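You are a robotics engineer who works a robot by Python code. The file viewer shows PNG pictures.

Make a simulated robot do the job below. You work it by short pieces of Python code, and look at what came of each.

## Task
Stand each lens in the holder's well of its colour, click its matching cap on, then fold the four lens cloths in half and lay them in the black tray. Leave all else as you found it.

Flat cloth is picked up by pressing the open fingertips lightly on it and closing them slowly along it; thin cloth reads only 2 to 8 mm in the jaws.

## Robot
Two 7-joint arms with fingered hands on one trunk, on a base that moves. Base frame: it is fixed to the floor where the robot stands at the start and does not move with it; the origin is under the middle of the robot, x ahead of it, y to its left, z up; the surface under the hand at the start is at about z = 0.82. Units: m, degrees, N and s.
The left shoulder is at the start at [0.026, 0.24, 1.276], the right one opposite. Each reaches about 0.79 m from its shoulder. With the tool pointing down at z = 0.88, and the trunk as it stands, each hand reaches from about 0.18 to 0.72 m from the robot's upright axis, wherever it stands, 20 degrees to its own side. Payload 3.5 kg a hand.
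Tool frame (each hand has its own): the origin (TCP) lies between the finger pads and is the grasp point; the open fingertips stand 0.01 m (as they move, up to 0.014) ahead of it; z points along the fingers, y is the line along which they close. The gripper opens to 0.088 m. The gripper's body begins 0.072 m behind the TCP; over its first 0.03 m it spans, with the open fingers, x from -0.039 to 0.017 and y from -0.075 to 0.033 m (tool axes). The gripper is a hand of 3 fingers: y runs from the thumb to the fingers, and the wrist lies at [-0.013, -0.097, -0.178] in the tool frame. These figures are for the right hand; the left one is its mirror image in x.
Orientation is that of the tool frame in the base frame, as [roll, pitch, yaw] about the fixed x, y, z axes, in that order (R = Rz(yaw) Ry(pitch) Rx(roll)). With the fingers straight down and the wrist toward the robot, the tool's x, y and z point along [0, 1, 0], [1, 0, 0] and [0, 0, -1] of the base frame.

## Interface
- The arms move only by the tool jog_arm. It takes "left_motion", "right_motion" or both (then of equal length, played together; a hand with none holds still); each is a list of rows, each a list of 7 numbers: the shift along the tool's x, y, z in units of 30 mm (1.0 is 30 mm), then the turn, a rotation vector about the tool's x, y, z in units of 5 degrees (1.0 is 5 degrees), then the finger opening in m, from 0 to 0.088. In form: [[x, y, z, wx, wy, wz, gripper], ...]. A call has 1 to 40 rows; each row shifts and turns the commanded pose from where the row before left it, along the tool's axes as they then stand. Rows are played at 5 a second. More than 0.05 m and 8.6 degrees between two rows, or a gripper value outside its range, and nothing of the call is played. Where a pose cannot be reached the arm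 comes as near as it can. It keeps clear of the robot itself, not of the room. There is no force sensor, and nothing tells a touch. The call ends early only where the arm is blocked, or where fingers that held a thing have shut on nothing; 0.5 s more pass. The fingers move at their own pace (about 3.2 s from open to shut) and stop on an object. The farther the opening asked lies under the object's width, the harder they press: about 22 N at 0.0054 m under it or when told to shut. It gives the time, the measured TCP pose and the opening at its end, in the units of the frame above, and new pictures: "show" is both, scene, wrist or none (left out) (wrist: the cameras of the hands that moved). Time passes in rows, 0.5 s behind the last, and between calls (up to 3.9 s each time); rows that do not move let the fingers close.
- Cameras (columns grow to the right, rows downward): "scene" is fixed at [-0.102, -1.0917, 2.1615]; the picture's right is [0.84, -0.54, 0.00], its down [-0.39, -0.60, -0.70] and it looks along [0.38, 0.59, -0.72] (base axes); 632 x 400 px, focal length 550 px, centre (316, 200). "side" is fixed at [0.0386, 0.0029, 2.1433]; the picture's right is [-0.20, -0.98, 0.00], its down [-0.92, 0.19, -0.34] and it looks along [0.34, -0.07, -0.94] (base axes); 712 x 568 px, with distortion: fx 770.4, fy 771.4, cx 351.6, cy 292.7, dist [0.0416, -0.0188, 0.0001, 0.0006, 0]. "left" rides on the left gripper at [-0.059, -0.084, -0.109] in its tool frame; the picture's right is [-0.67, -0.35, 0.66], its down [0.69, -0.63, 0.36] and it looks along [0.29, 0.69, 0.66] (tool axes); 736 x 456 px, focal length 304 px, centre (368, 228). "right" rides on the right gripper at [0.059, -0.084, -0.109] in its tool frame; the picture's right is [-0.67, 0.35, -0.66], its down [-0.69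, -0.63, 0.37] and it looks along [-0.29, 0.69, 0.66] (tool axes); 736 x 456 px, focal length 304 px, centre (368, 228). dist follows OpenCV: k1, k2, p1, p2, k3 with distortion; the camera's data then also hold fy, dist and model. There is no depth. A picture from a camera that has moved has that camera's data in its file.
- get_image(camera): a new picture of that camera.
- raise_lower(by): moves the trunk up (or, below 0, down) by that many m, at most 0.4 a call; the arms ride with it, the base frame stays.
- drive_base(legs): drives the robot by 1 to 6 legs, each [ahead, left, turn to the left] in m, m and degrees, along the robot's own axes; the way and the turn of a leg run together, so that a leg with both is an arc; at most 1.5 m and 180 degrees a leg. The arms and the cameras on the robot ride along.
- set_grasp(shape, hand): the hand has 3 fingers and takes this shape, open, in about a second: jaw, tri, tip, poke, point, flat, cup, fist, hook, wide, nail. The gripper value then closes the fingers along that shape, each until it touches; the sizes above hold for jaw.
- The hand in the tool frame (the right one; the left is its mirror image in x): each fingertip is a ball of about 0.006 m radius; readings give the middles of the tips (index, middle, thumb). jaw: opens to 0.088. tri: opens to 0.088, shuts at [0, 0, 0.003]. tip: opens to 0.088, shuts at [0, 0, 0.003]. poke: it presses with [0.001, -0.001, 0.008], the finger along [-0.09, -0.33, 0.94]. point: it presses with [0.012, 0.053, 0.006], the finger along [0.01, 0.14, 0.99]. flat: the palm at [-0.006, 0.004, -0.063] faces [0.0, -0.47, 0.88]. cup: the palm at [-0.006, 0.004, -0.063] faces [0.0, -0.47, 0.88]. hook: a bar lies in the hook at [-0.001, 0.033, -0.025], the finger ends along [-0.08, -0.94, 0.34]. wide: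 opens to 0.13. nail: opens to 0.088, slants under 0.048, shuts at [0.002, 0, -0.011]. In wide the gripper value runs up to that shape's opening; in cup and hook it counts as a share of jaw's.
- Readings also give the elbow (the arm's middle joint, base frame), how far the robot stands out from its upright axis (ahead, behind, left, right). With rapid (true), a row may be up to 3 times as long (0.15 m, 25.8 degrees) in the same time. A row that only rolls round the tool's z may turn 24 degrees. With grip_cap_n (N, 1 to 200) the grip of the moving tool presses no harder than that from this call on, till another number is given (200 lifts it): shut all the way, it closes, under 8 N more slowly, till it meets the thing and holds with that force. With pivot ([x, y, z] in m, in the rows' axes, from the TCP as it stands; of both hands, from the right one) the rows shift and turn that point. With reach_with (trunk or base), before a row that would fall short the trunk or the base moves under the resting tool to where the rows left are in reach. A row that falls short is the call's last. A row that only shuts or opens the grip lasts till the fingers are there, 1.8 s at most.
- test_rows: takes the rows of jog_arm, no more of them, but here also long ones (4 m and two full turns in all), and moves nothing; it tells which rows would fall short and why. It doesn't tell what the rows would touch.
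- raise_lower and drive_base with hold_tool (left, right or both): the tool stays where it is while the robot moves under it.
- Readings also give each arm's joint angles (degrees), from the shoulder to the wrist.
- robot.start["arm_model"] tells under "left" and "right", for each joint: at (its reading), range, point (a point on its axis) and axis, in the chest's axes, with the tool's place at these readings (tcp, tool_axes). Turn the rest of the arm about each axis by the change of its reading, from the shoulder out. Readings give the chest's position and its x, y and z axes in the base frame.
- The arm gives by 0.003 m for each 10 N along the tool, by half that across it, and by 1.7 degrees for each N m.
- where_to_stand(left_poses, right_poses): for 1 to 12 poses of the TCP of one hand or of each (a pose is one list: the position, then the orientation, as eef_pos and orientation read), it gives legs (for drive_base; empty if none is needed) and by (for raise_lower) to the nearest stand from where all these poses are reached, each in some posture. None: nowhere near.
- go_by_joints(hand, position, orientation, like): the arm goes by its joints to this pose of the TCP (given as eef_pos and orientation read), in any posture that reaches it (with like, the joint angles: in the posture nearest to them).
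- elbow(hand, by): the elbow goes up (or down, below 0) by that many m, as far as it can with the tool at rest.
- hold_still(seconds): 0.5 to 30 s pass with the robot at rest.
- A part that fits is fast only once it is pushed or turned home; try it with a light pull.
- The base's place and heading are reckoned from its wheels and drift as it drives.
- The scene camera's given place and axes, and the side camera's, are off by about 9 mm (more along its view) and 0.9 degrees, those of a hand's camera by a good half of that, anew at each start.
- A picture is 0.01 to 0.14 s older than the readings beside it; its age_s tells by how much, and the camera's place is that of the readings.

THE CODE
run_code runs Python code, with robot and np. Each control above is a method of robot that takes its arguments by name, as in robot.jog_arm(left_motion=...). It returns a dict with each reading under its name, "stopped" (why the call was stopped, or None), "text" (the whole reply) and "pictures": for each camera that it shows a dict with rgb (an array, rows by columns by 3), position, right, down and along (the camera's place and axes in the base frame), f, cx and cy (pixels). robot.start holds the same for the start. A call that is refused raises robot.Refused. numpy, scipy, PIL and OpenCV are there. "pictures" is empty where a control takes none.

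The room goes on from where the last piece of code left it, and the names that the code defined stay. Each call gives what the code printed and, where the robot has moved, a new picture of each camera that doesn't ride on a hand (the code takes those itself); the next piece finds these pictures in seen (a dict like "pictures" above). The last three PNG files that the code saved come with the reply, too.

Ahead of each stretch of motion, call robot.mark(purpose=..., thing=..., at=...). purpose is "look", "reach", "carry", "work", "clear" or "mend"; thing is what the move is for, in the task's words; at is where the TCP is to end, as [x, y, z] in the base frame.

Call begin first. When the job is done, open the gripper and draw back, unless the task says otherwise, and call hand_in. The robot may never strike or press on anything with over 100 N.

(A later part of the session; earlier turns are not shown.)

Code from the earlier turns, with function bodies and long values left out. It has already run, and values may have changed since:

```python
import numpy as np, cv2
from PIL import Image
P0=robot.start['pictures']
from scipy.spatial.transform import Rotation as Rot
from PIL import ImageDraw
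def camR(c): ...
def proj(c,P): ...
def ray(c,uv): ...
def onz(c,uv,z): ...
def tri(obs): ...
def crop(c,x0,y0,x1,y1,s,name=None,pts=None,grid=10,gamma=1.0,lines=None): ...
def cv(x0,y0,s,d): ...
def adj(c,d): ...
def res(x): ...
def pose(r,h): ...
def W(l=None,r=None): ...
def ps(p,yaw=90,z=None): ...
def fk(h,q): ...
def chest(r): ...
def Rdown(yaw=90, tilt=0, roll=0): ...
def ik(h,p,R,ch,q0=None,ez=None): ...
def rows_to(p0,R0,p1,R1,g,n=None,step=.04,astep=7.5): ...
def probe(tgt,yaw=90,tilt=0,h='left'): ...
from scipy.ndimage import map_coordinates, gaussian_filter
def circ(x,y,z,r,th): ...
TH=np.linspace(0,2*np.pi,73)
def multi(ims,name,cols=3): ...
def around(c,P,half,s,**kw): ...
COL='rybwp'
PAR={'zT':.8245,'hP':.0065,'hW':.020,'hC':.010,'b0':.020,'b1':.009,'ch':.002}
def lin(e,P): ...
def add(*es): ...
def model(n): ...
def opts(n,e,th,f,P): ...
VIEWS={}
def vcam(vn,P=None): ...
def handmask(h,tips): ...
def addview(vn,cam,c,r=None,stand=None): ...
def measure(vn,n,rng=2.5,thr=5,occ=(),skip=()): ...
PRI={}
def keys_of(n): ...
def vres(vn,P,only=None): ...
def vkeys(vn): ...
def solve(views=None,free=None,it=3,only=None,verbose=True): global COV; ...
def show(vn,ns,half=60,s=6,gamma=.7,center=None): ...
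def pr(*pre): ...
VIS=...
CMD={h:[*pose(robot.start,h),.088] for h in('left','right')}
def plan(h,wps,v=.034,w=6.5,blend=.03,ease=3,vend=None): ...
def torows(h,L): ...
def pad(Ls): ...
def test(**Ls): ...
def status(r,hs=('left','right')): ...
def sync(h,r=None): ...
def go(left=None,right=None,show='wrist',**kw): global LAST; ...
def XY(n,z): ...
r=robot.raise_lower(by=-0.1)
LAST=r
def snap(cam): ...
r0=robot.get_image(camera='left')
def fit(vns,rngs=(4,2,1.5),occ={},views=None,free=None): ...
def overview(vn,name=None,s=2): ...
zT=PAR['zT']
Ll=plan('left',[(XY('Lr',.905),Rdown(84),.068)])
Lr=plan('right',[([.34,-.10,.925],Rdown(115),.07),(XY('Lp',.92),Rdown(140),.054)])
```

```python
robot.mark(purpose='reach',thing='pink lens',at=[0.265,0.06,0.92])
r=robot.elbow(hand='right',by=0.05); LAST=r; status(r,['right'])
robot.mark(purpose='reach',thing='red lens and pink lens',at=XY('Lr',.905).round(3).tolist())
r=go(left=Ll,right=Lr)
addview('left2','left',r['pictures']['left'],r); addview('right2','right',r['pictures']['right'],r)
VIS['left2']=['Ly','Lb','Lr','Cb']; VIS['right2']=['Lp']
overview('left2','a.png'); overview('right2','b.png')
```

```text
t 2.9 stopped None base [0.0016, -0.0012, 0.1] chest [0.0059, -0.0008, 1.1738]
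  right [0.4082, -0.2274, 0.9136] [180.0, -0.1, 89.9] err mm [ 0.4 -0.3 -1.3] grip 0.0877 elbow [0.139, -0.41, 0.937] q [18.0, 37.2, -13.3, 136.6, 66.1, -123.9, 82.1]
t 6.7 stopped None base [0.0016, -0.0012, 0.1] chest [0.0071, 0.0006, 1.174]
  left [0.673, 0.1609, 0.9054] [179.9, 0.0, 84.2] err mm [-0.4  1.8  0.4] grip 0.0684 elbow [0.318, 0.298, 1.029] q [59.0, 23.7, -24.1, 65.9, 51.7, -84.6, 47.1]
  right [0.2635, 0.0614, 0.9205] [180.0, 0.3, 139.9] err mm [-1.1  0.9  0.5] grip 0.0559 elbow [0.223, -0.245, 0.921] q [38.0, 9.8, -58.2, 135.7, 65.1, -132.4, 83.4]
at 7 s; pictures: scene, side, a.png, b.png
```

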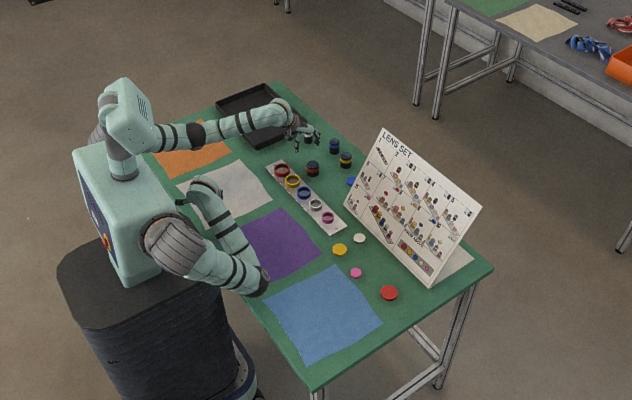

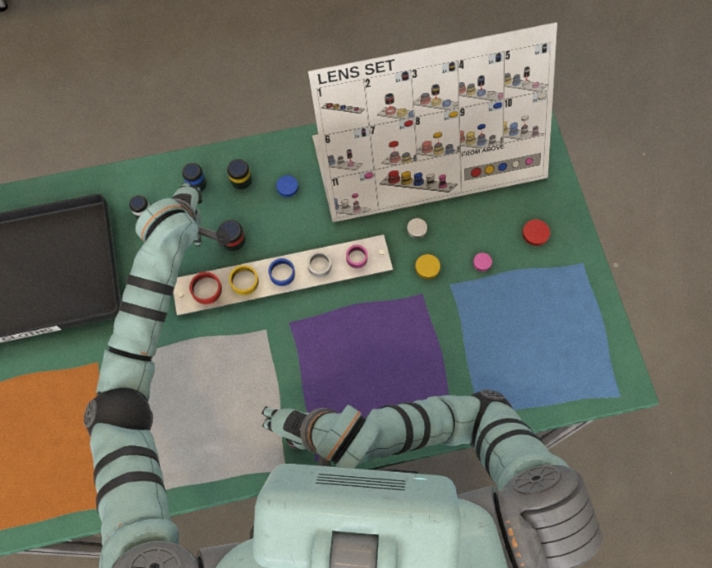

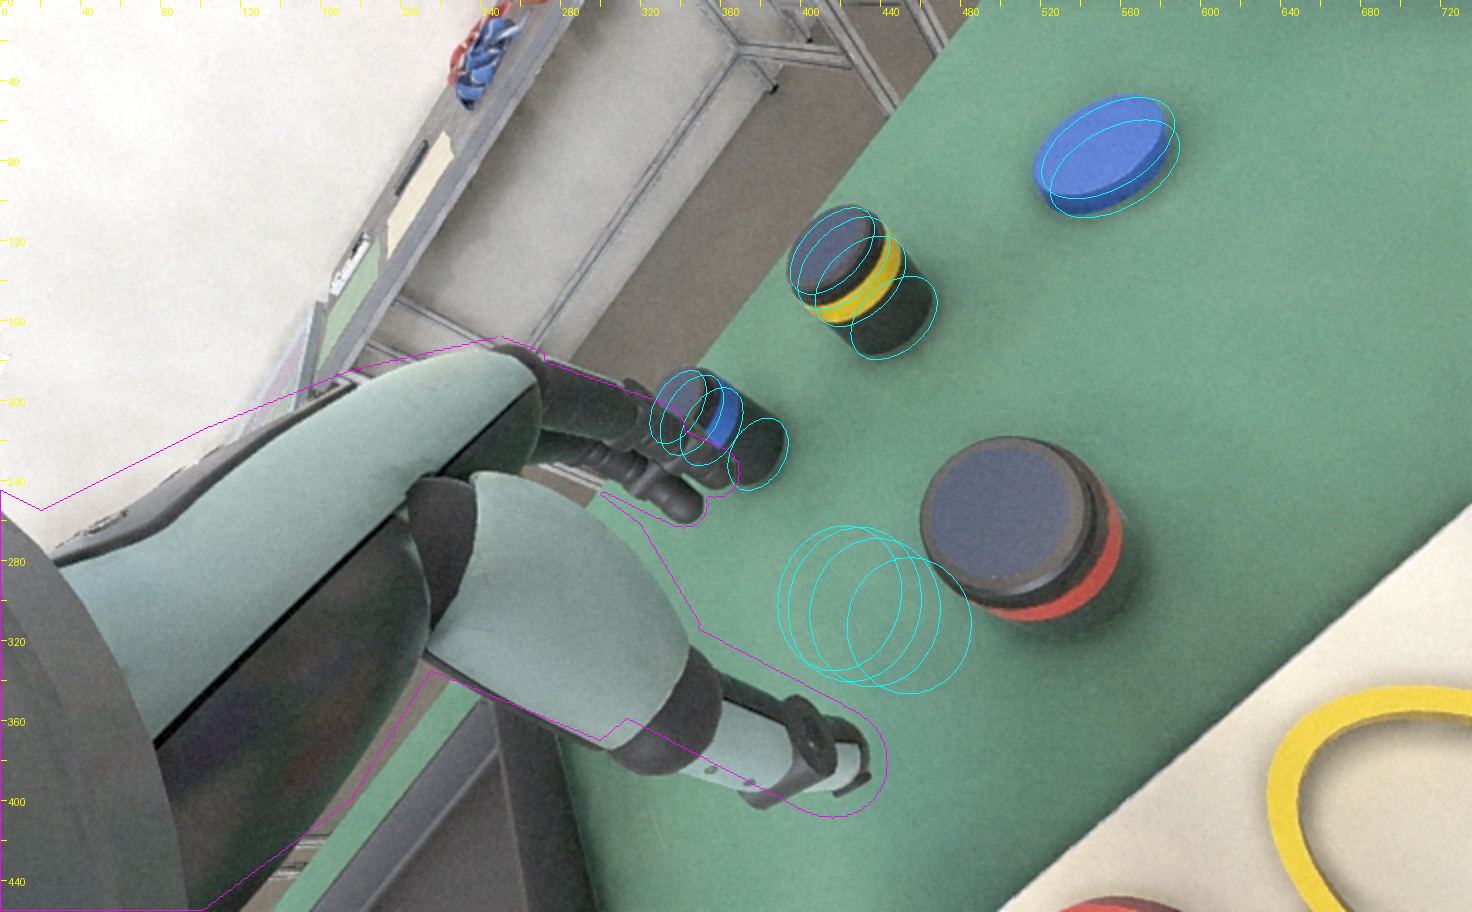

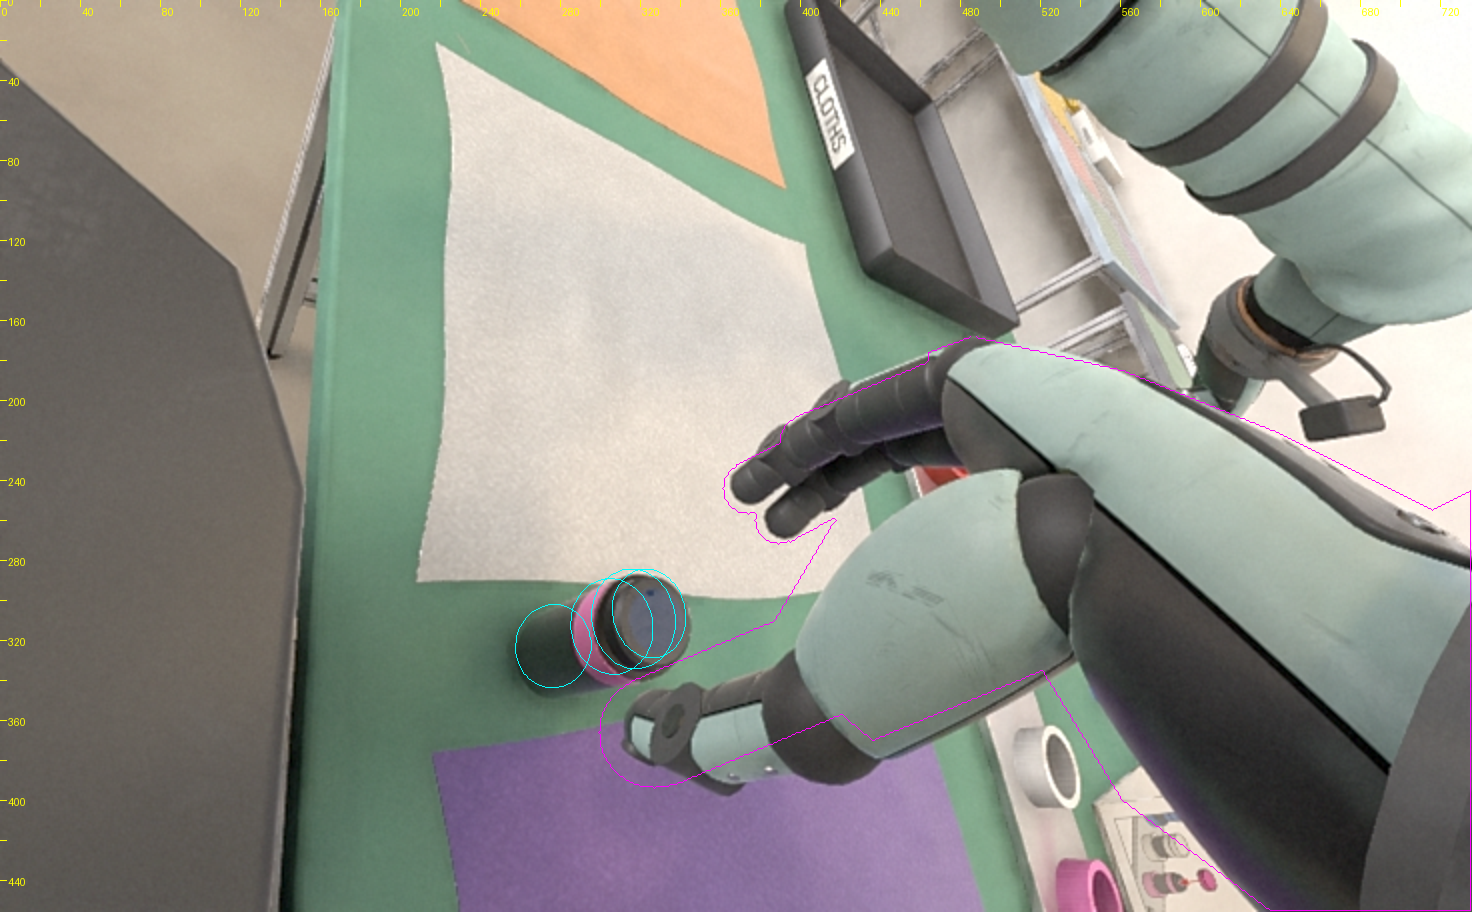

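```python
c=snap('side'); c2=snap('left'); c3=snap('scene')
d=np.abs(gaussian_filter(c['rgb'].astype(float),(1,1,0))-gaussian_filter(P0['side']['rgb'].astype(float),(1,1,0))).sum(2)
Image.fromarray(np.clip(d*3,0,255).astype(np.uint8)).resize((1424,1136)).save('a.png')
print(np.abs(c2['rgb'].astype(float)-VIEWS['left2']['c']['rgb']).mean())
print(onz(vcam('left2'),[(501,258)],zT+.044), onz(vcam('side0'),[(230,231.5)],zT+.044))
multi([crop(c,110,140,330,320,4),crop(P0['side'],110,140,330,320,4),crop(c3,260,100,380,200,7),crop(c2,400,170,620,350,4)],'b.png',2)
```

```text
3.5434534309051613
[[0.6545 0.1114 0.8662]] [[0.6497 0.1118 0.8662]]
at 7 s; pictures: a.png, b.png
```

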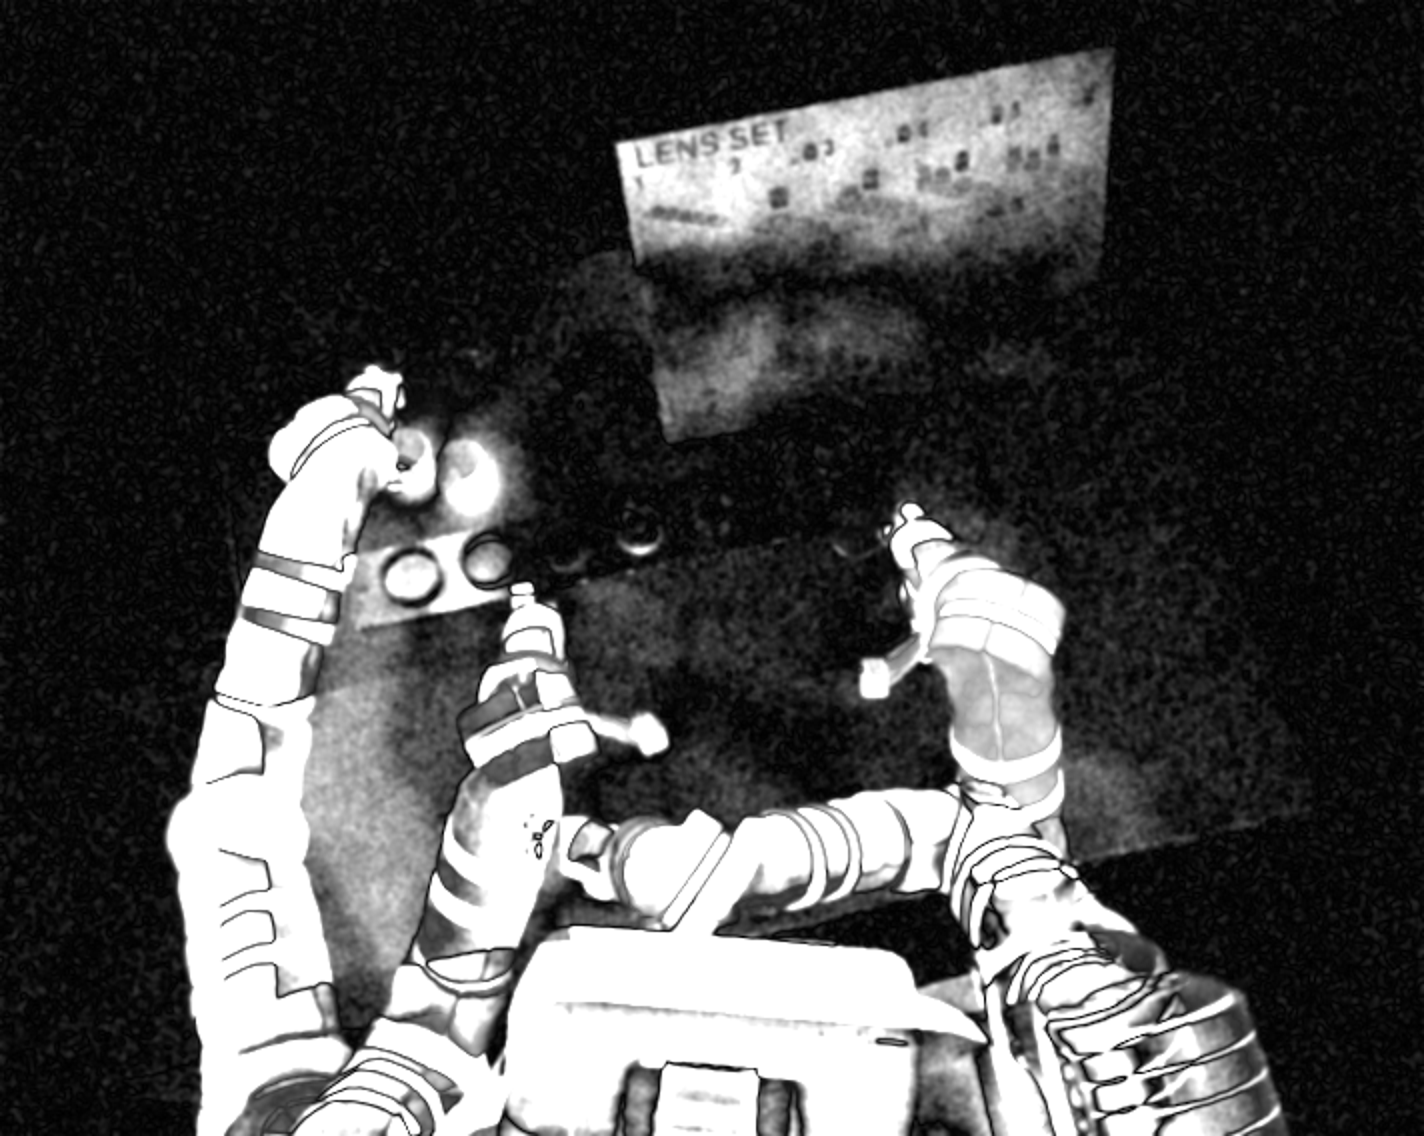

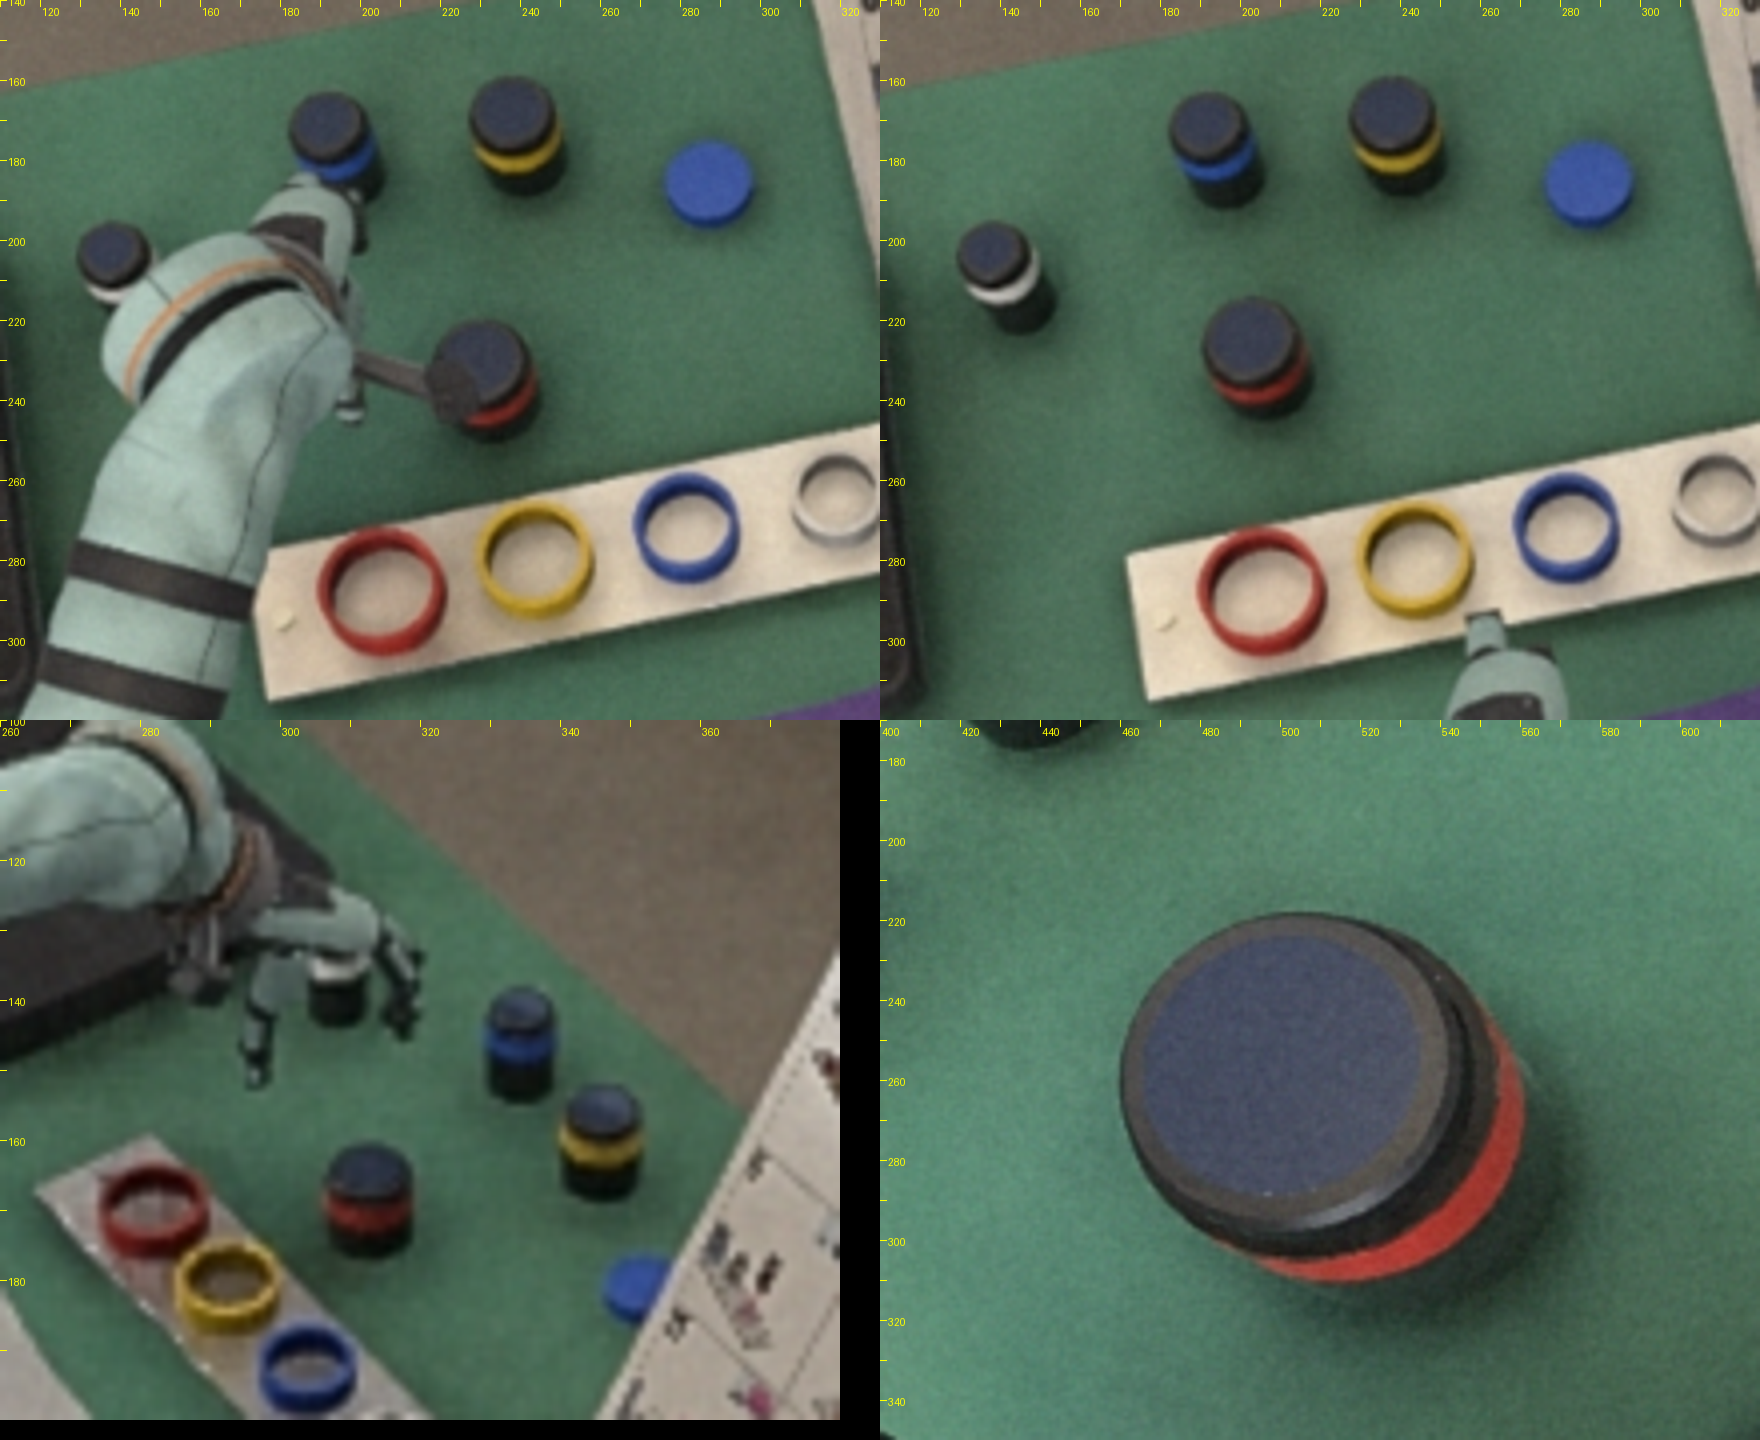

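```python
print(c2['position']-VIEWS['left2']['c']['position'], c2['along']-VIEWS['left2']['c']['along'],c2['age_s'])
MOUNT={}
for h in('left','right'):
    p,R=pose(robot.start,h); MOUNT[h]=(R.T@(P0[h]['position']-p),R.T@camR(P0[h]))
    for vn in (h+'1',h+'2'):
        v=VIEWS[vn]; print(h,MOUNT[h][0],v['R'].T@(v['c']['position']-v['p']),np.degrees(Rot.from_matrix(MOUNT[h][1].T@v['R'].T@camR(v['c'])).as_rotvec()))
def tcp_of(h,c):
    R=camR(c)@MOUNT[h][1].T; return c['position']-R@MOUNT[h][0],R
def look(h,vn,vis,stand=None):
    c=snap(h); p,R=tcp_of(h,c); r={k:v for k,v in LAST.items() if k!='pictures'}
    r[h+'_eef_pos']=p; r[h+'_orientation']=Rot.from_matrix(R).as_euler('xyz',degrees=True)
    addview(vn,h,c,r,stand if stand is not None else STAND); VIS[vn]=list(vis)
    print(vn,'tcp',p,'minus cmd mm',((p-CMD[h][0])*1000).round(1),'deg',np.degrees(Rot.from_matrix(R@CMD[h][1].T).as_rotvec()).round(2))
    return VIEWS[vn]
STAND=None
PAR.update({'ch':.0025,'cz':.0025,'gl':.0052}); PRI.update({'ch':(.0025,.0007),'cz':(.0025,.001),'gl':(.005,.001)})
_model0=model
def model(n):
    if n[0]!='L': return _model0(n)
    k=n[1]; zb={'z'+n:1} if 'z'+n in PAR else ({'zT':1,'hP':1} if n[2:4]=='in' else {'zT':1})
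    zt=add(zb,{'hL'+k:1}); r={'rL'+k:1}; rb={'rL'+k:1,None:.0002}
    z0=add(zt,{'b0':-1}); z1=add(zt,{'b1':-1}); zc=add(zt,{'cz':-1})
    e=[('near',rb,z0),('near',rb,z1),('far',add(r,{'ch':-1}),zt),('sil',r,z1,zc),('far',r,zc),('near',add(r,{'ch':-1}),zt),('all',add(r,{'gl':-1}),zt)]
    if n[2:4]!='in': e+=[('near',r,zb),('sil',r,zb,z0)]
    return e
_measure0=measure
def measure(vn,n,rng=2.5,thr=5,occ=(),skip=()):
    skip=list(skip)
    if n[0]=='L':
        c=vcam(vn); d=c['position']-[PAR['x'+n],PAR['y'+n],lin(model(n)[2][2],PAR)]; dist=np.linalg.norm(d); el=np.degrees(np.arcsin(d[2]/dist)); ppm=c['f']/dist/1000
        if el>42 and ppm>1: skip+=[2]
        if el<48 or ppm<=1: skip+=[4]
        if ppm<1.2 or rng>2.1: skip+=[5,6]
    _measure0(vn,n,rng,thr,occ,skip)
PAR['xLr2'],PAR['yLr2']=.6535,.1114
look('left','left2',['Ly','Lb','Lr2','Cb']); look('right','right2',['Lp','Ww'])
addview('side2','side',c); VIS['side2']=['Lr2']; addview('scene2','scene',c3); VIS['scene2']=['Lr2']
for vn in('side0','scene0'): VIEWS[vn]['w']=.7
fit(['left2','right2','side2','scene2'],rngs=(6,4,2.5,2))
fit(list(VIS),rngs=(1.5,1.5))
pr('z','h','b','c','g'); pr('rL'); pr('xL','yL'); pr('Dl','Dr'); pr('Eleft2','Eright2')
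multi([show('left2',['Lr2'],70,5),show('right2',['Lp'],70,5),show('left2',['Ly'],70,5),show('left2',['Cb'],70,5)],'a.png',2)
```

```text
[0. 0. 0.] [0. 0. 0.] 0.098
left [-0.0582 -0.0839 -0.1091] [-0.0581 -0.0838 -0.109 ] [ 0.0342 -0.0566 -0.003 ]
left [-0.0582 -0.0839 -0.1091] [-0.0581 -0.084  -0.1089] [-0.0068 -0.0043 -0.0219]
right [ 0.0591 -0.0842 -0.1094] [ 0.0588 -0.0842 -0.1095] [ 0.0233 -0.006  -0.0296]
right [ 0.0591 -0.0842 -0.1094] [ 0.059  -0.0842 -0.1094] [ 0.0892 -0.03   -0.0031]
left2 tcp [0.6729 0.161  0.9052] minus cmd mm [-0.4  1.9  0.2] deg [-0.02 -0.1   0.22]
right2 tcp [0.2635 0.0616 0.9206] minus cmd mm [-1.1  1.1  0.6] deg [-0.13 -0.22 -0.03]
median px {'side0': 0.12, 'scene0': 0.16, 'left0': 0.15, 'right0': 0.12, 'left1': 0.15, 'right1': 0.12, 'left2': 0.25, 'right2': 0.24, 'side2': 0.25, 'scene2': 0.35}
median px {'side0': 0.12, 'scene0': 0.17, 'left0': 0.15, 'right0': 0.13, 'left1': 0.15, 'right1': 0.12, 'left2': 0.24, 'right2': 0.24, 'side2': 0.27, 'scene2': 0.38}
{'zT': ((820.6), (2.1)), 'hP': ((7.7), (0.2)), 'hW': ((18.0), (0.1)), 'hC': ((10.5), (0.1)), 'b0': ((20.2), (0.1)), 'b1': ((8.2), (0.1)), 'ch': ((1.6), (0.1)), 'hLr': ((45.4), (0.4)), 'hLy': ((48.2), (0.2)), 'hLb': ((52.1), (0.2)), 'hLw': ((56.0), (1.1)), 'hLp': ((60.5), (0.4)), 'cz': ((3.6), (0.2)), 'gl': ((5.6), (0.1))}
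{'rLr': ((22.7), (0.1)), 'rLy': ((20.5), (0.1)), 'rLb': ((18.3), (0.1)), 'rLw': ((16.2), (0.3)), 'rLp': ((14.7), (0.1))}
{'xLr': ((679.7), (1.5)), 'yLr': ((158.1), (1.5)), 'xLy': ((780.3), (1.6)), 'yLy': ((77.2), (1.5)), 'xLb': ((789.1), (1.7)), 'yLb': ((161.7), (1.6)), 'xLw': ((741.4), (1.8)), 'yLw': ((266.4), (1.7)), 'xLp': ((268.5), (1.0)), 'yLp': ((59.9), (1.0)), 'xLr2': ((658.8), (1.4)), 'yLr2': ((110.9), (1.4))}
{'Dleft0': ((-0.3), (1.5)), 'Dleft1': ((-2.2), (1.3)), 'Dleft2': ((0.8), (1.7)), 'Dleft3': ((5.0), (1.5)), 'Dleft4': ((7.3), (1.1)), 'Dleft5': ((-0.5), (1.4)), 'Dright0': ((-1.1), (1.5)), 'Dright1': ((-2.5), (1.1)), 'Dright2': ((4.8), (1.5)), 'Dright3': ((-0.1), (1.6)), 'Dright4': ((-4.1), (1.4)), 'Dright5': ((2.0), (1.4))}
{'Eleft20': ((-0.9), (0.4)), 'Eleft21': ((0.1), (0.4)), 'Eleft22': ((-0.3), (0.4)), 'Eleft23': ((0.2), (0.8)), 'Eleft24': ((-0.3), (0.9)), 'Eleft25': ((-0.3), (0.9)), 'Eright20': ((-0.1), (0.5)), 'Eright21': ((0.2), (0.5)), 'Eright22': ((-0.3), (0.4)), 'Eright23': ((0.3), (0.9)), 'Eright24': ((0.8), (0.9)), 'Eright25': ((-0.7), (0.9))}
at 7 s; pictures: a.png
```

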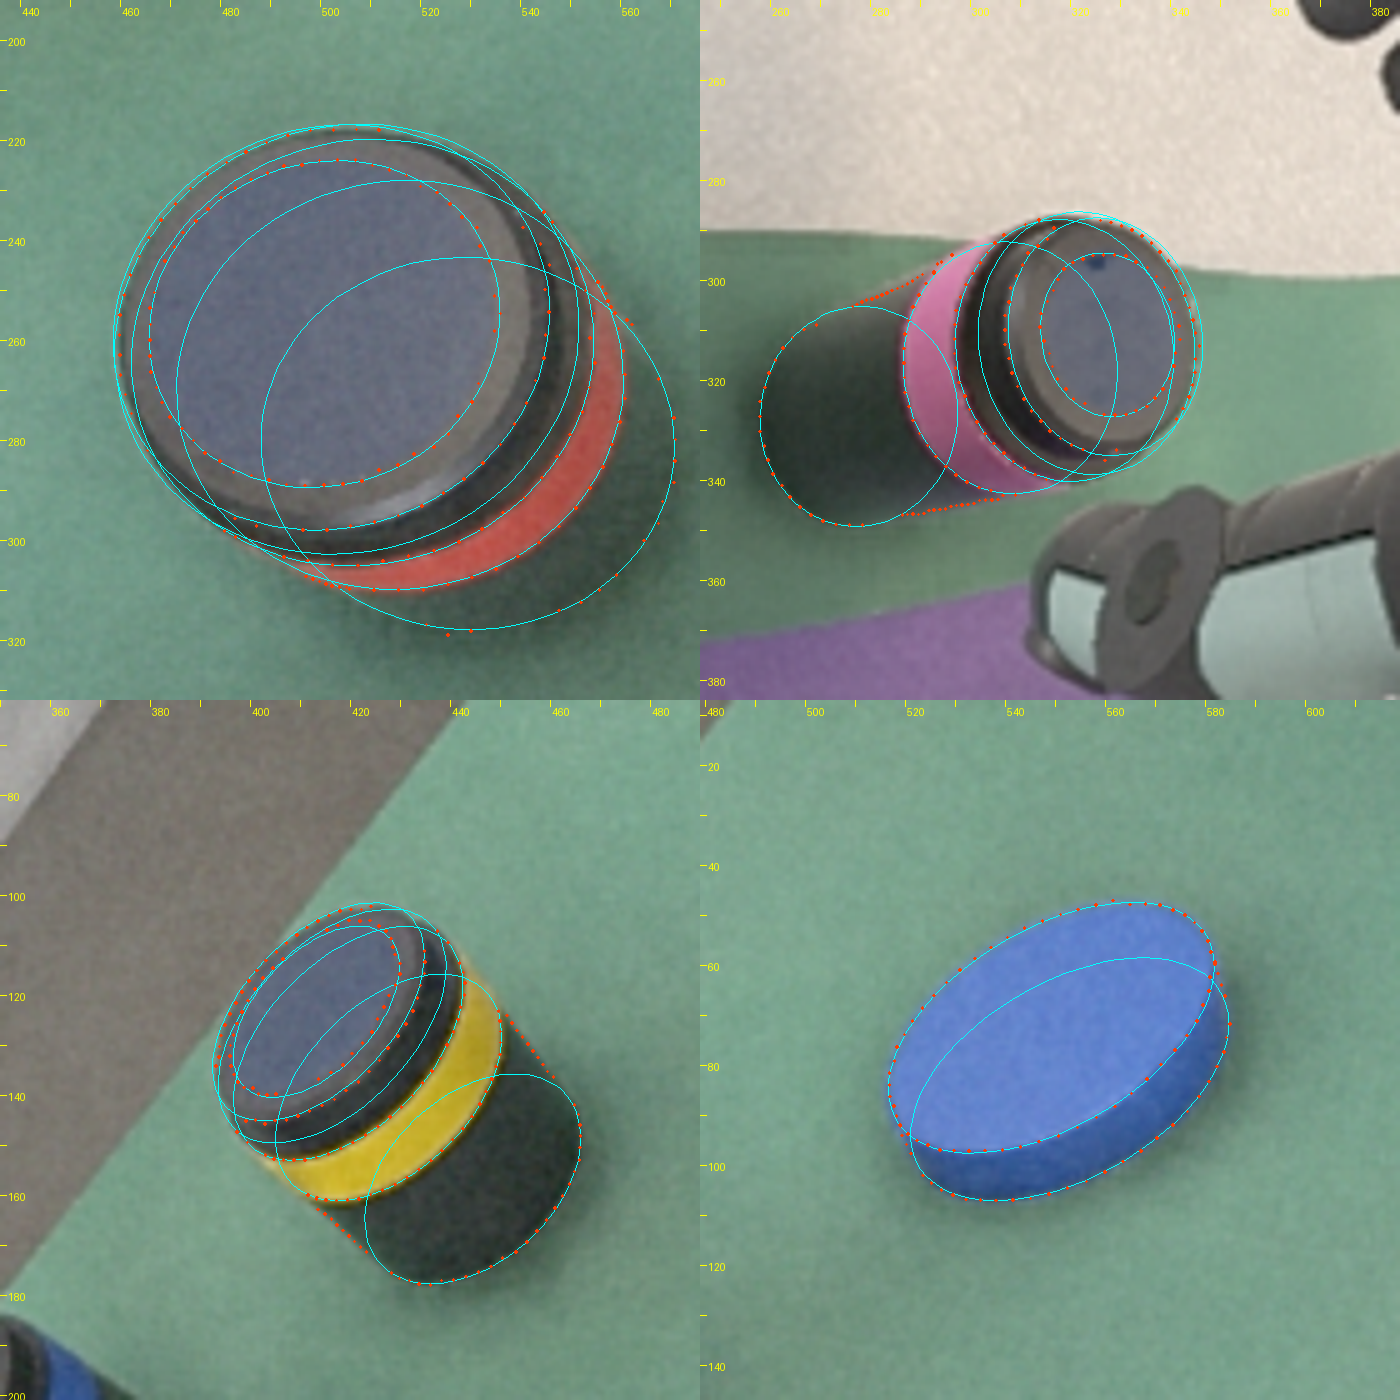

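```python
def tipview(vn,half=45,s=8):
    v=VIEWS[vn]; c=adj(v['c'],np.array([PAR[f'D{v["cam"]}{i}'] for i in range(6)])); T=v['p']+np.array(v['tips'])@v['R'].T
    lines=[]
    for t in T:
        d=t-c['position']; d/=np.linalg.norm(d); a=np.cross(d,[0,0,1.]); a/=np.linalg.norm(a); b=np.cross(d,a)
        lines.append(proj(c,t+.006*(np.outer(np.cos(TH),a)+np.outer(np.sin(TH),b))))
    U=proj(c,T); out=[]
    for u in (U[:2].mean(0),U[2]): out.append(crop(c,u[0]-half,u[1]-half,u[0]+half,u[1]+half,s,gamma=.55,lines=lines))
    return out
multi(tipview('left0',35,7)+tipview('left2',35,7)+tipview('right0',35,7)+tipview('right2',35,7),'a.png',4)
print(LAST['left_fingertips'],LAST['right_fingertips'])
```

```text
[[-0.005, 0.0403, 0.003], [0.0084, 0.04, 0.0029], [-0.0001, -0.0413, 0.0034]] [[0.0046, 0.0336, 0.0041], [-0.0085, 0.0334, 0.0037], [0.0004, -0.0346, 0.0028]]
at 7 s; pictures: a.png
```

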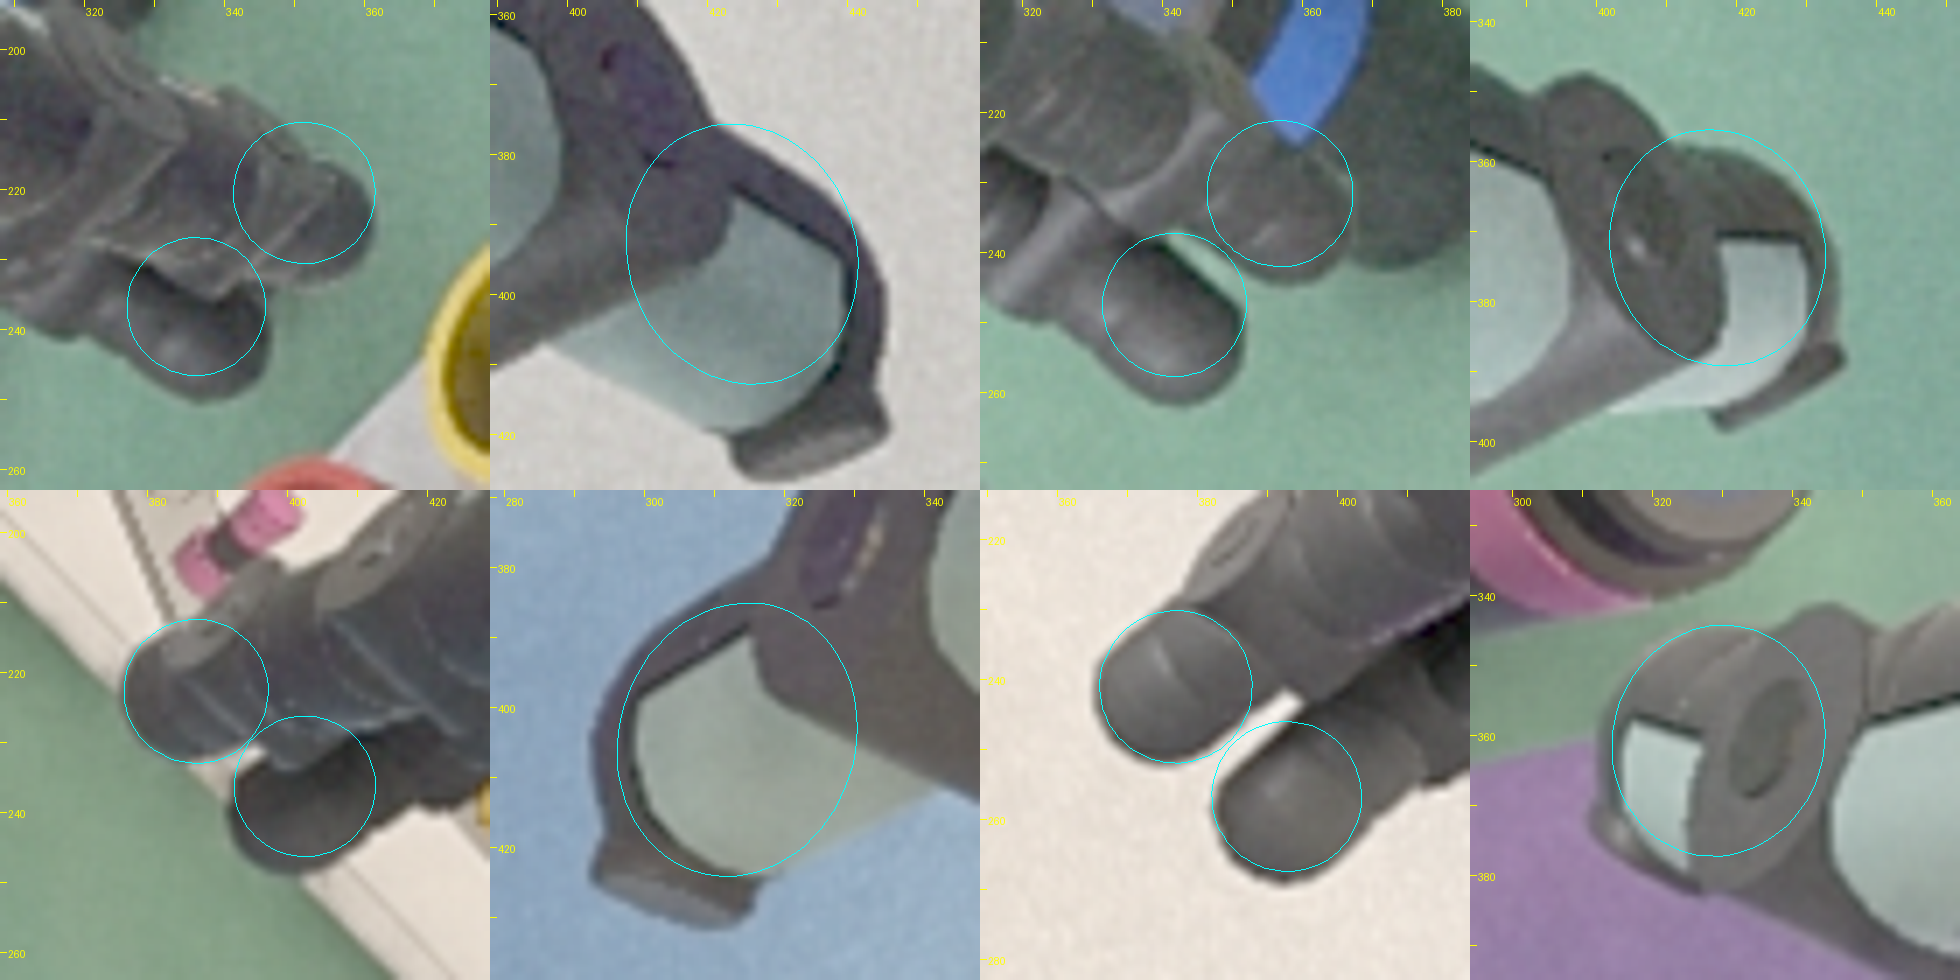

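```python
VIEWS['left0']['tipuv']=[(352.1,224.3),(337.0,241)]; VIEWS['left2']['tipuv']=[(357.3,234.8),(342,252)]
VIEWS['right0']['tipuv']=[(386.2,223.6),(401.3,238.9)]; VIEWS['right2']['tipuv']=[(376,241.7),(392.6,258.7)]
_vres0=vres
def vres(vn,P,only=None):
    r=_vres0(vn,P,only); v=VIEWS[vn]
    if 'tipuv' in v and not only:
        c=adj(v['c'],np.array([P[f'D{v["cam"]}{i}'] for i in range(6)])); T=v['p']+np.array(v['tips'])[:2]@v['R'].T
        r=np.r_[r,(proj(c,T)-v['tipuv']).ravel()/1.3]
    return r
PAR.update({'ch':.0027,'cz':.0018}); PRI.update({'ch':(.0027,.00015),'cz':(.0018,.0003)})
fit(list(VIS),rngs=(1.5,1.25,1.25))
pr('z','h','b','c','g'); pr('r'); pr('xL','yL','xW','yW'); pr('Dl','Dr'); pr('Eleft2','Eright2')
multi([show('left2',['Lr2'],70,5),show('right2',['Lp'],70,5)],'a.png',2)
multi(tipview('left0',35,5)+tipview('left2',35,5)+tipview('right0',35,5)+tipview('right2',35,5),'b.png',4)
```

```text
median px {'side0': 0.12, 'scene0': 0.16, 'left0': 0.15, 'right0': 0.13, 'left1': 0.15, 'right1': 0.12, 'left2': 0.18, 'right2': 0.19, 'side2': 0.26, 'scene2': 0.34}
{'zT': ((820.7), (1.0)), 'hP': ((7.9), (0.2)), 'hW': ((18.0), (0.1)), 'hC': ((10.5), (0.1)), 'b0': ((20.9), (0.1)), 'b1': ((8.8), (0.1)), 'ch': ((2.9), (0.1)), 'hLr': ((46.1), (0.3)), 'hLy': ((48.9), (0.2)), 'hLb': ((52.9), (0.2)), 'hLw': ((56.8), (1.1)), 'hLp': ((61.1), (0.4)), 'cz': ((1.9), (0.3)), 'gl': ((5.7), (0.1))}
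{'rLr': ((22.7), (0.1)), 'rIr': ((23.5), (0.1)), 'rOr': ((27.8), (0.1)), 'rCr': ((24.3), (0.2)), 'rLy': ((20.6), (0.1)), 'rIy': ((21.3), (0.1)), 'rOy': ((25.9), (0.1)), 'rCy': ((22.4), (0.1)), 'rLb': ((18.5), (0.1)), 'rIb': ((19.4), (0.1)), 'rOb': ((23.8), (0.1)), 'rCb': ((20.2), (0.1)), 'rLw': ((16.5), (0.3)), 'rIw': ((17.4), (0.1)), 'rOw': ((22.0), (0.1)), 'rCw': ((18.4), (0.1)), 'rLp': ((14.7), (0.1)), 'rIp': ((15.4), (0.1)), 'rOp': ((19.9), (0.1)), 'rCp': ((16.4), (0.1))}
{'xLr': ((681.7), (1.3)), 'yLr': ((157.7), (0.7)), 'xWr': ((569.2), (1.1)), 'yWr': ((171.8), (0.6)), 'xLy': ((782.3), (1.3)), 'yLy': ((76.4), (0.6)), 'xWy': ((570.5), (1.1)), 'yWy': ((101.9), (0.5)), 'xLb': ((791.2), (1.4)), 'yLb': ((161.1), (0.7)), 'xWb': ((571.5), (1.1)), 'yWb': ((32.1), (0.5)), 'xLw': ((743.7), (1.5)), 'yLw': ((265.7), (0.9)), 'xWw': ((572.8), (1.0)), 'yWw': ((-37.7), (0.4)), 'xLp': ((269.9), (0.8)), 'yLp': ((60.0), (0.5)), 'xWp': ((574.0), (1.0)), 'yWp': ((-107.6), (0.4)), 'xLr2': ((660.5), (1.2)), 'yLr2': ((110.3), (0.5))}
{'Dleft0': ((-0.7), (0.4)), 'Dleft1': ((-3.7), (0.4)), 'Dleft2': ((1.4), (1.1)), 'Dleft3': ((5.5), (1.3)), 'Dleft4': ((7.4), (1.1)), 'Dleft5': ((0.6), (1.2)), 'Dright0': ((-0.4), (0.4)), 'Dright1': ((-3.1), (0.4)), 'Dright2': ((5.4), (1.0)), 'Dright3': ((-1.1), (1.3)), 'Dright4': ((-3.2), (1.3)), 'Dright5': ((3.3), (1.1))}
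{'Eleft20': ((-0.8), (0.4)), 'Eleft21': ((0.3), (0.4)), 'Eleft22': ((-0.3), (0.3)), 'Eleft23': ((0.2), (0.8)), 'Eleft24': ((-0.2), (0.9)), 'Eleft25': ((-0.3), (0.9)), 'Eright20': ((0.2), (0.4)), 'Eright21': ((-0.2), (0.4)), 'Eright22': ((-0.2), (0.4)), 'Eright23': ((0.4), (0.9)), 'Eright24': ((0.7), (0.9)), 'Eright25': ((-1.0), (0.9))}
at 7 s; pictures: a.png, b.png
```

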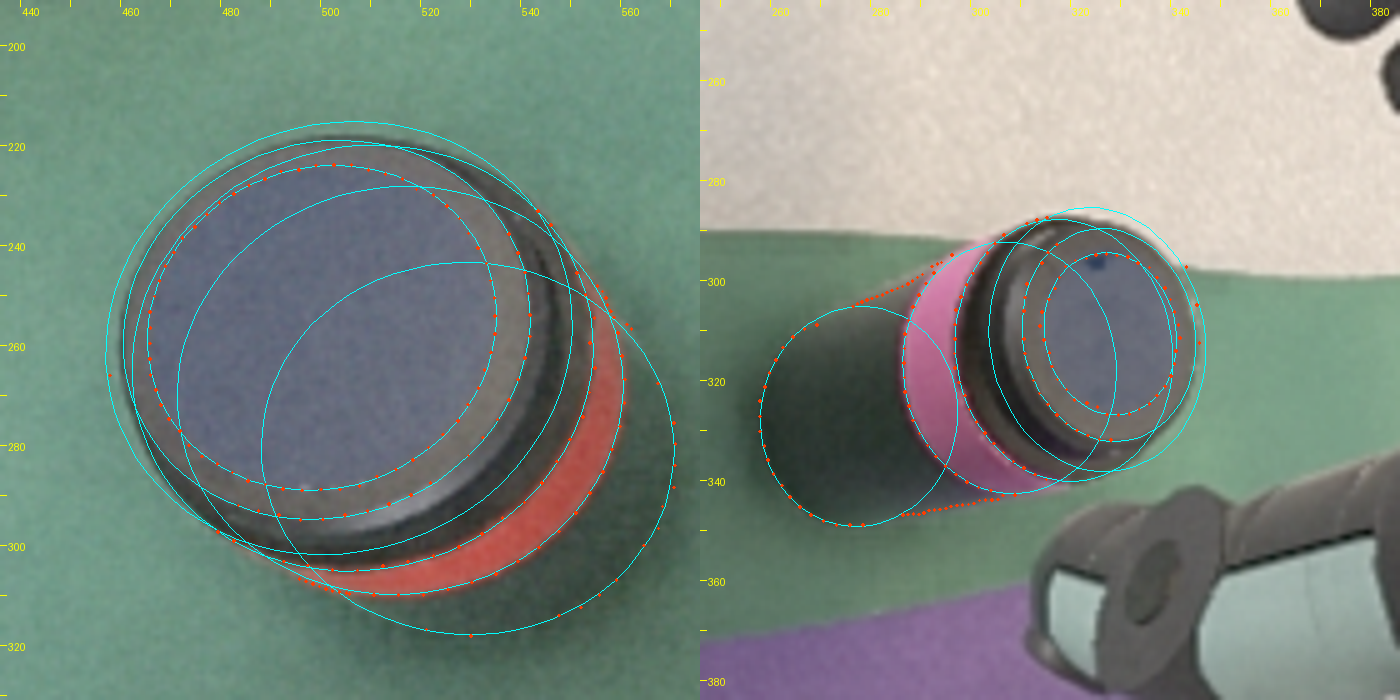

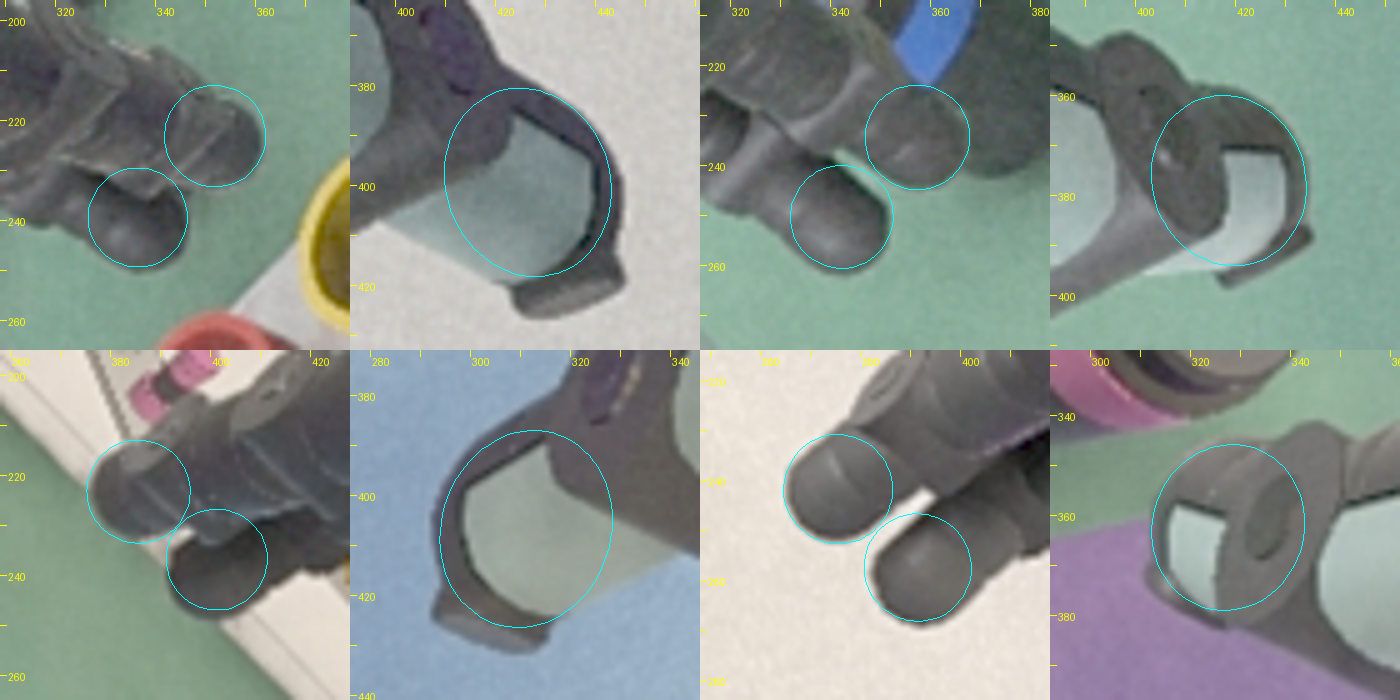

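```python
PAR.update({'nk':.001,'bx':.0003}); PRI.update({'nk':(.001,.0007),'bx':(.0003,.0004),'ch':(.0027,.0004)})
def model(n):
    if n[0]!='L': return _model0(n)
    k=n[1]; zb={'z'+n:1} if 'z'+n in PAR else ({'zT':1,'hP':1} if n[2:4]=='in' else {'zT':1})
    zt=add(zb,{'hL'+k:1}); r={'rL'+k:1}; rb={'rL'+k:1,'bx':1}; rn={'rL'+k:1,'nk':-1}
    z0=add(zt,{'b0':-1}); z1=add(zt,{'b1':-1}); zc=add(zt,{'cz':-1})
    e=[('near',rb,z0),('near',rb,z1),('far',add(r,{'ch':-1}),zt),('sil',rn,add(zt,{None:-.006}),zc),('far',rn,zc),('near',add(r,{'ch':-1}),zt),('all',add(r,{'gl':-1}),zt)]
    if n[2:4]!='in': e+=[('near',r,zb),('sil',r,zb,z0)]
    return e
fit(list(VIS),rngs=(1.5,1.25)); pr('z','h','b','c','g','n'); pr('rL','rI'); pr('xLp','yLp','xLr2','yLr2')
zT=PAR['zT']
def gpose(h,n,z,R):
    return XY(n,z)-R@np.array([.0018 if h=='left' else -.0018,0,0])
sync('left');sync('right')
RL=Rdown(84); RR=Rdown(140)
gl=gpose('left','Lr2',zT+.034,RL); gr=gpose('right','Lp',zT+.047,RR)
Ll=plan('left',[(gl+[0,0,.04],RL,.068,.02),(gl,None,.06,.012)],ease=2)
Lr=plan('right',[(gr+[0,0,.035],RR,.052,.012),(gr,None,.046,.012)],ease=2)
print(gl,gr,test(left=Ll,right=Lr))
robot.mark(purpose='reach',thing='red lens and pink lens',at=gl.round(4).tolist())
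r=go(left=Ll,right=Lr,show='none')
look('left','left3',['Lr2','Ly','Cb']); look('right','right3',['Lp'])
overview('left3','a.png'); overview('right3','b.png')
```

```text
median px {'side0': 0.12, 'scene0': 0.15, 'left0': 0.15, 'right0': 0.13, 'left1': 0.15, 'right1': 0.13, 'left2': 0.18, 'right2': 0.18, 'side2': 0.23, 'scene2': 0.33}
{'zT': ((820.5), (1.0)), 'hP': ((8.0), (0.2)), 'hW': ((18.0), (0.1)), 'hC': ((10.5), (0.1)), 'b0': ((20.5), (0.2)), 'b1': ((8.5), (0.1)), 'ch': ((2.8), (0.1)), 'hLr': ((46.3), (0.4)), 'hLy': ((48.9), (0.2)), 'hLb': ((52.8), (0.2)), 'hLw': ((56.8), (1.1)), 'hLp': ((61.4), (0.4)), 'cz': ((1.9), (0.2)), 'gl': ((5.6), (0.1)), 'nk': ((1.3), (0.1)), 'bx': ((0.5), (0.1))}
{'rLr': ((22.5), (0.1)), 'rIr': ((23.5), (0.1)), 'rLy': ((20.6), (0.1)), 'rIy': ((21.3), (0.1)), 'rLb': ((18.5), (0.1)), 'rIb': ((19.4), (0.1)), 'rLw': ((16.5), (0.3)), 'rIw': ((17.4), (0.1)), 'rLp': ((14.6), (0.1)), 'rIp': ((15.4), (0.1))}
{'xLp': ((269.8), (0.8)), 'yLp': ((60.0), (0.5)), 'xLr2': ((660.5), (1.2)), 'yLr2': ((110.3), (0.5))}
[0.6603 0.1085 0.8545] [0.2685 0.0611 0.8675] ([8, 8], ['every row is in reach'])
t 8.8 stopped None base [0.0016, -0.0012, 0.1] chest [0.0071, 0.0002, 1.174]
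  left [0.6602, 0.1072, 0.8543] [180.0, 0.0, 83.7] err mm [-0.1 -1.3 -0.2] grip 0.0599 elbow [0.311, 0.267, 1.01] q [57.3, 17.4, -28.8, 62.4, 43.9, -78.3, 50.2]
  right [0.2684, 0.06, 0.8677] [179.8, -0.1, 140.3] err mm [-0.1 -1.1  0.2] grip 0.0462 elbow [0.215, -0.281, 0.919] q [35.9, 16.5, -64.0, 131.2, 51.1, -112.5, 73.6]
left3 tcp [0.6602 0.1072 0.8542] minus cmd mm [-0.1 -1.3 -0.3] deg [-0.04 -0.04 -0.27]
right3 tcp [0.2686 0.0602 0.8678] minus cmd mm [ 0.1 -0.9  0.3] deg [ 0.21 -0.05  0.31]
at 9 s; pictures: scene, side, a.png, b.png
```

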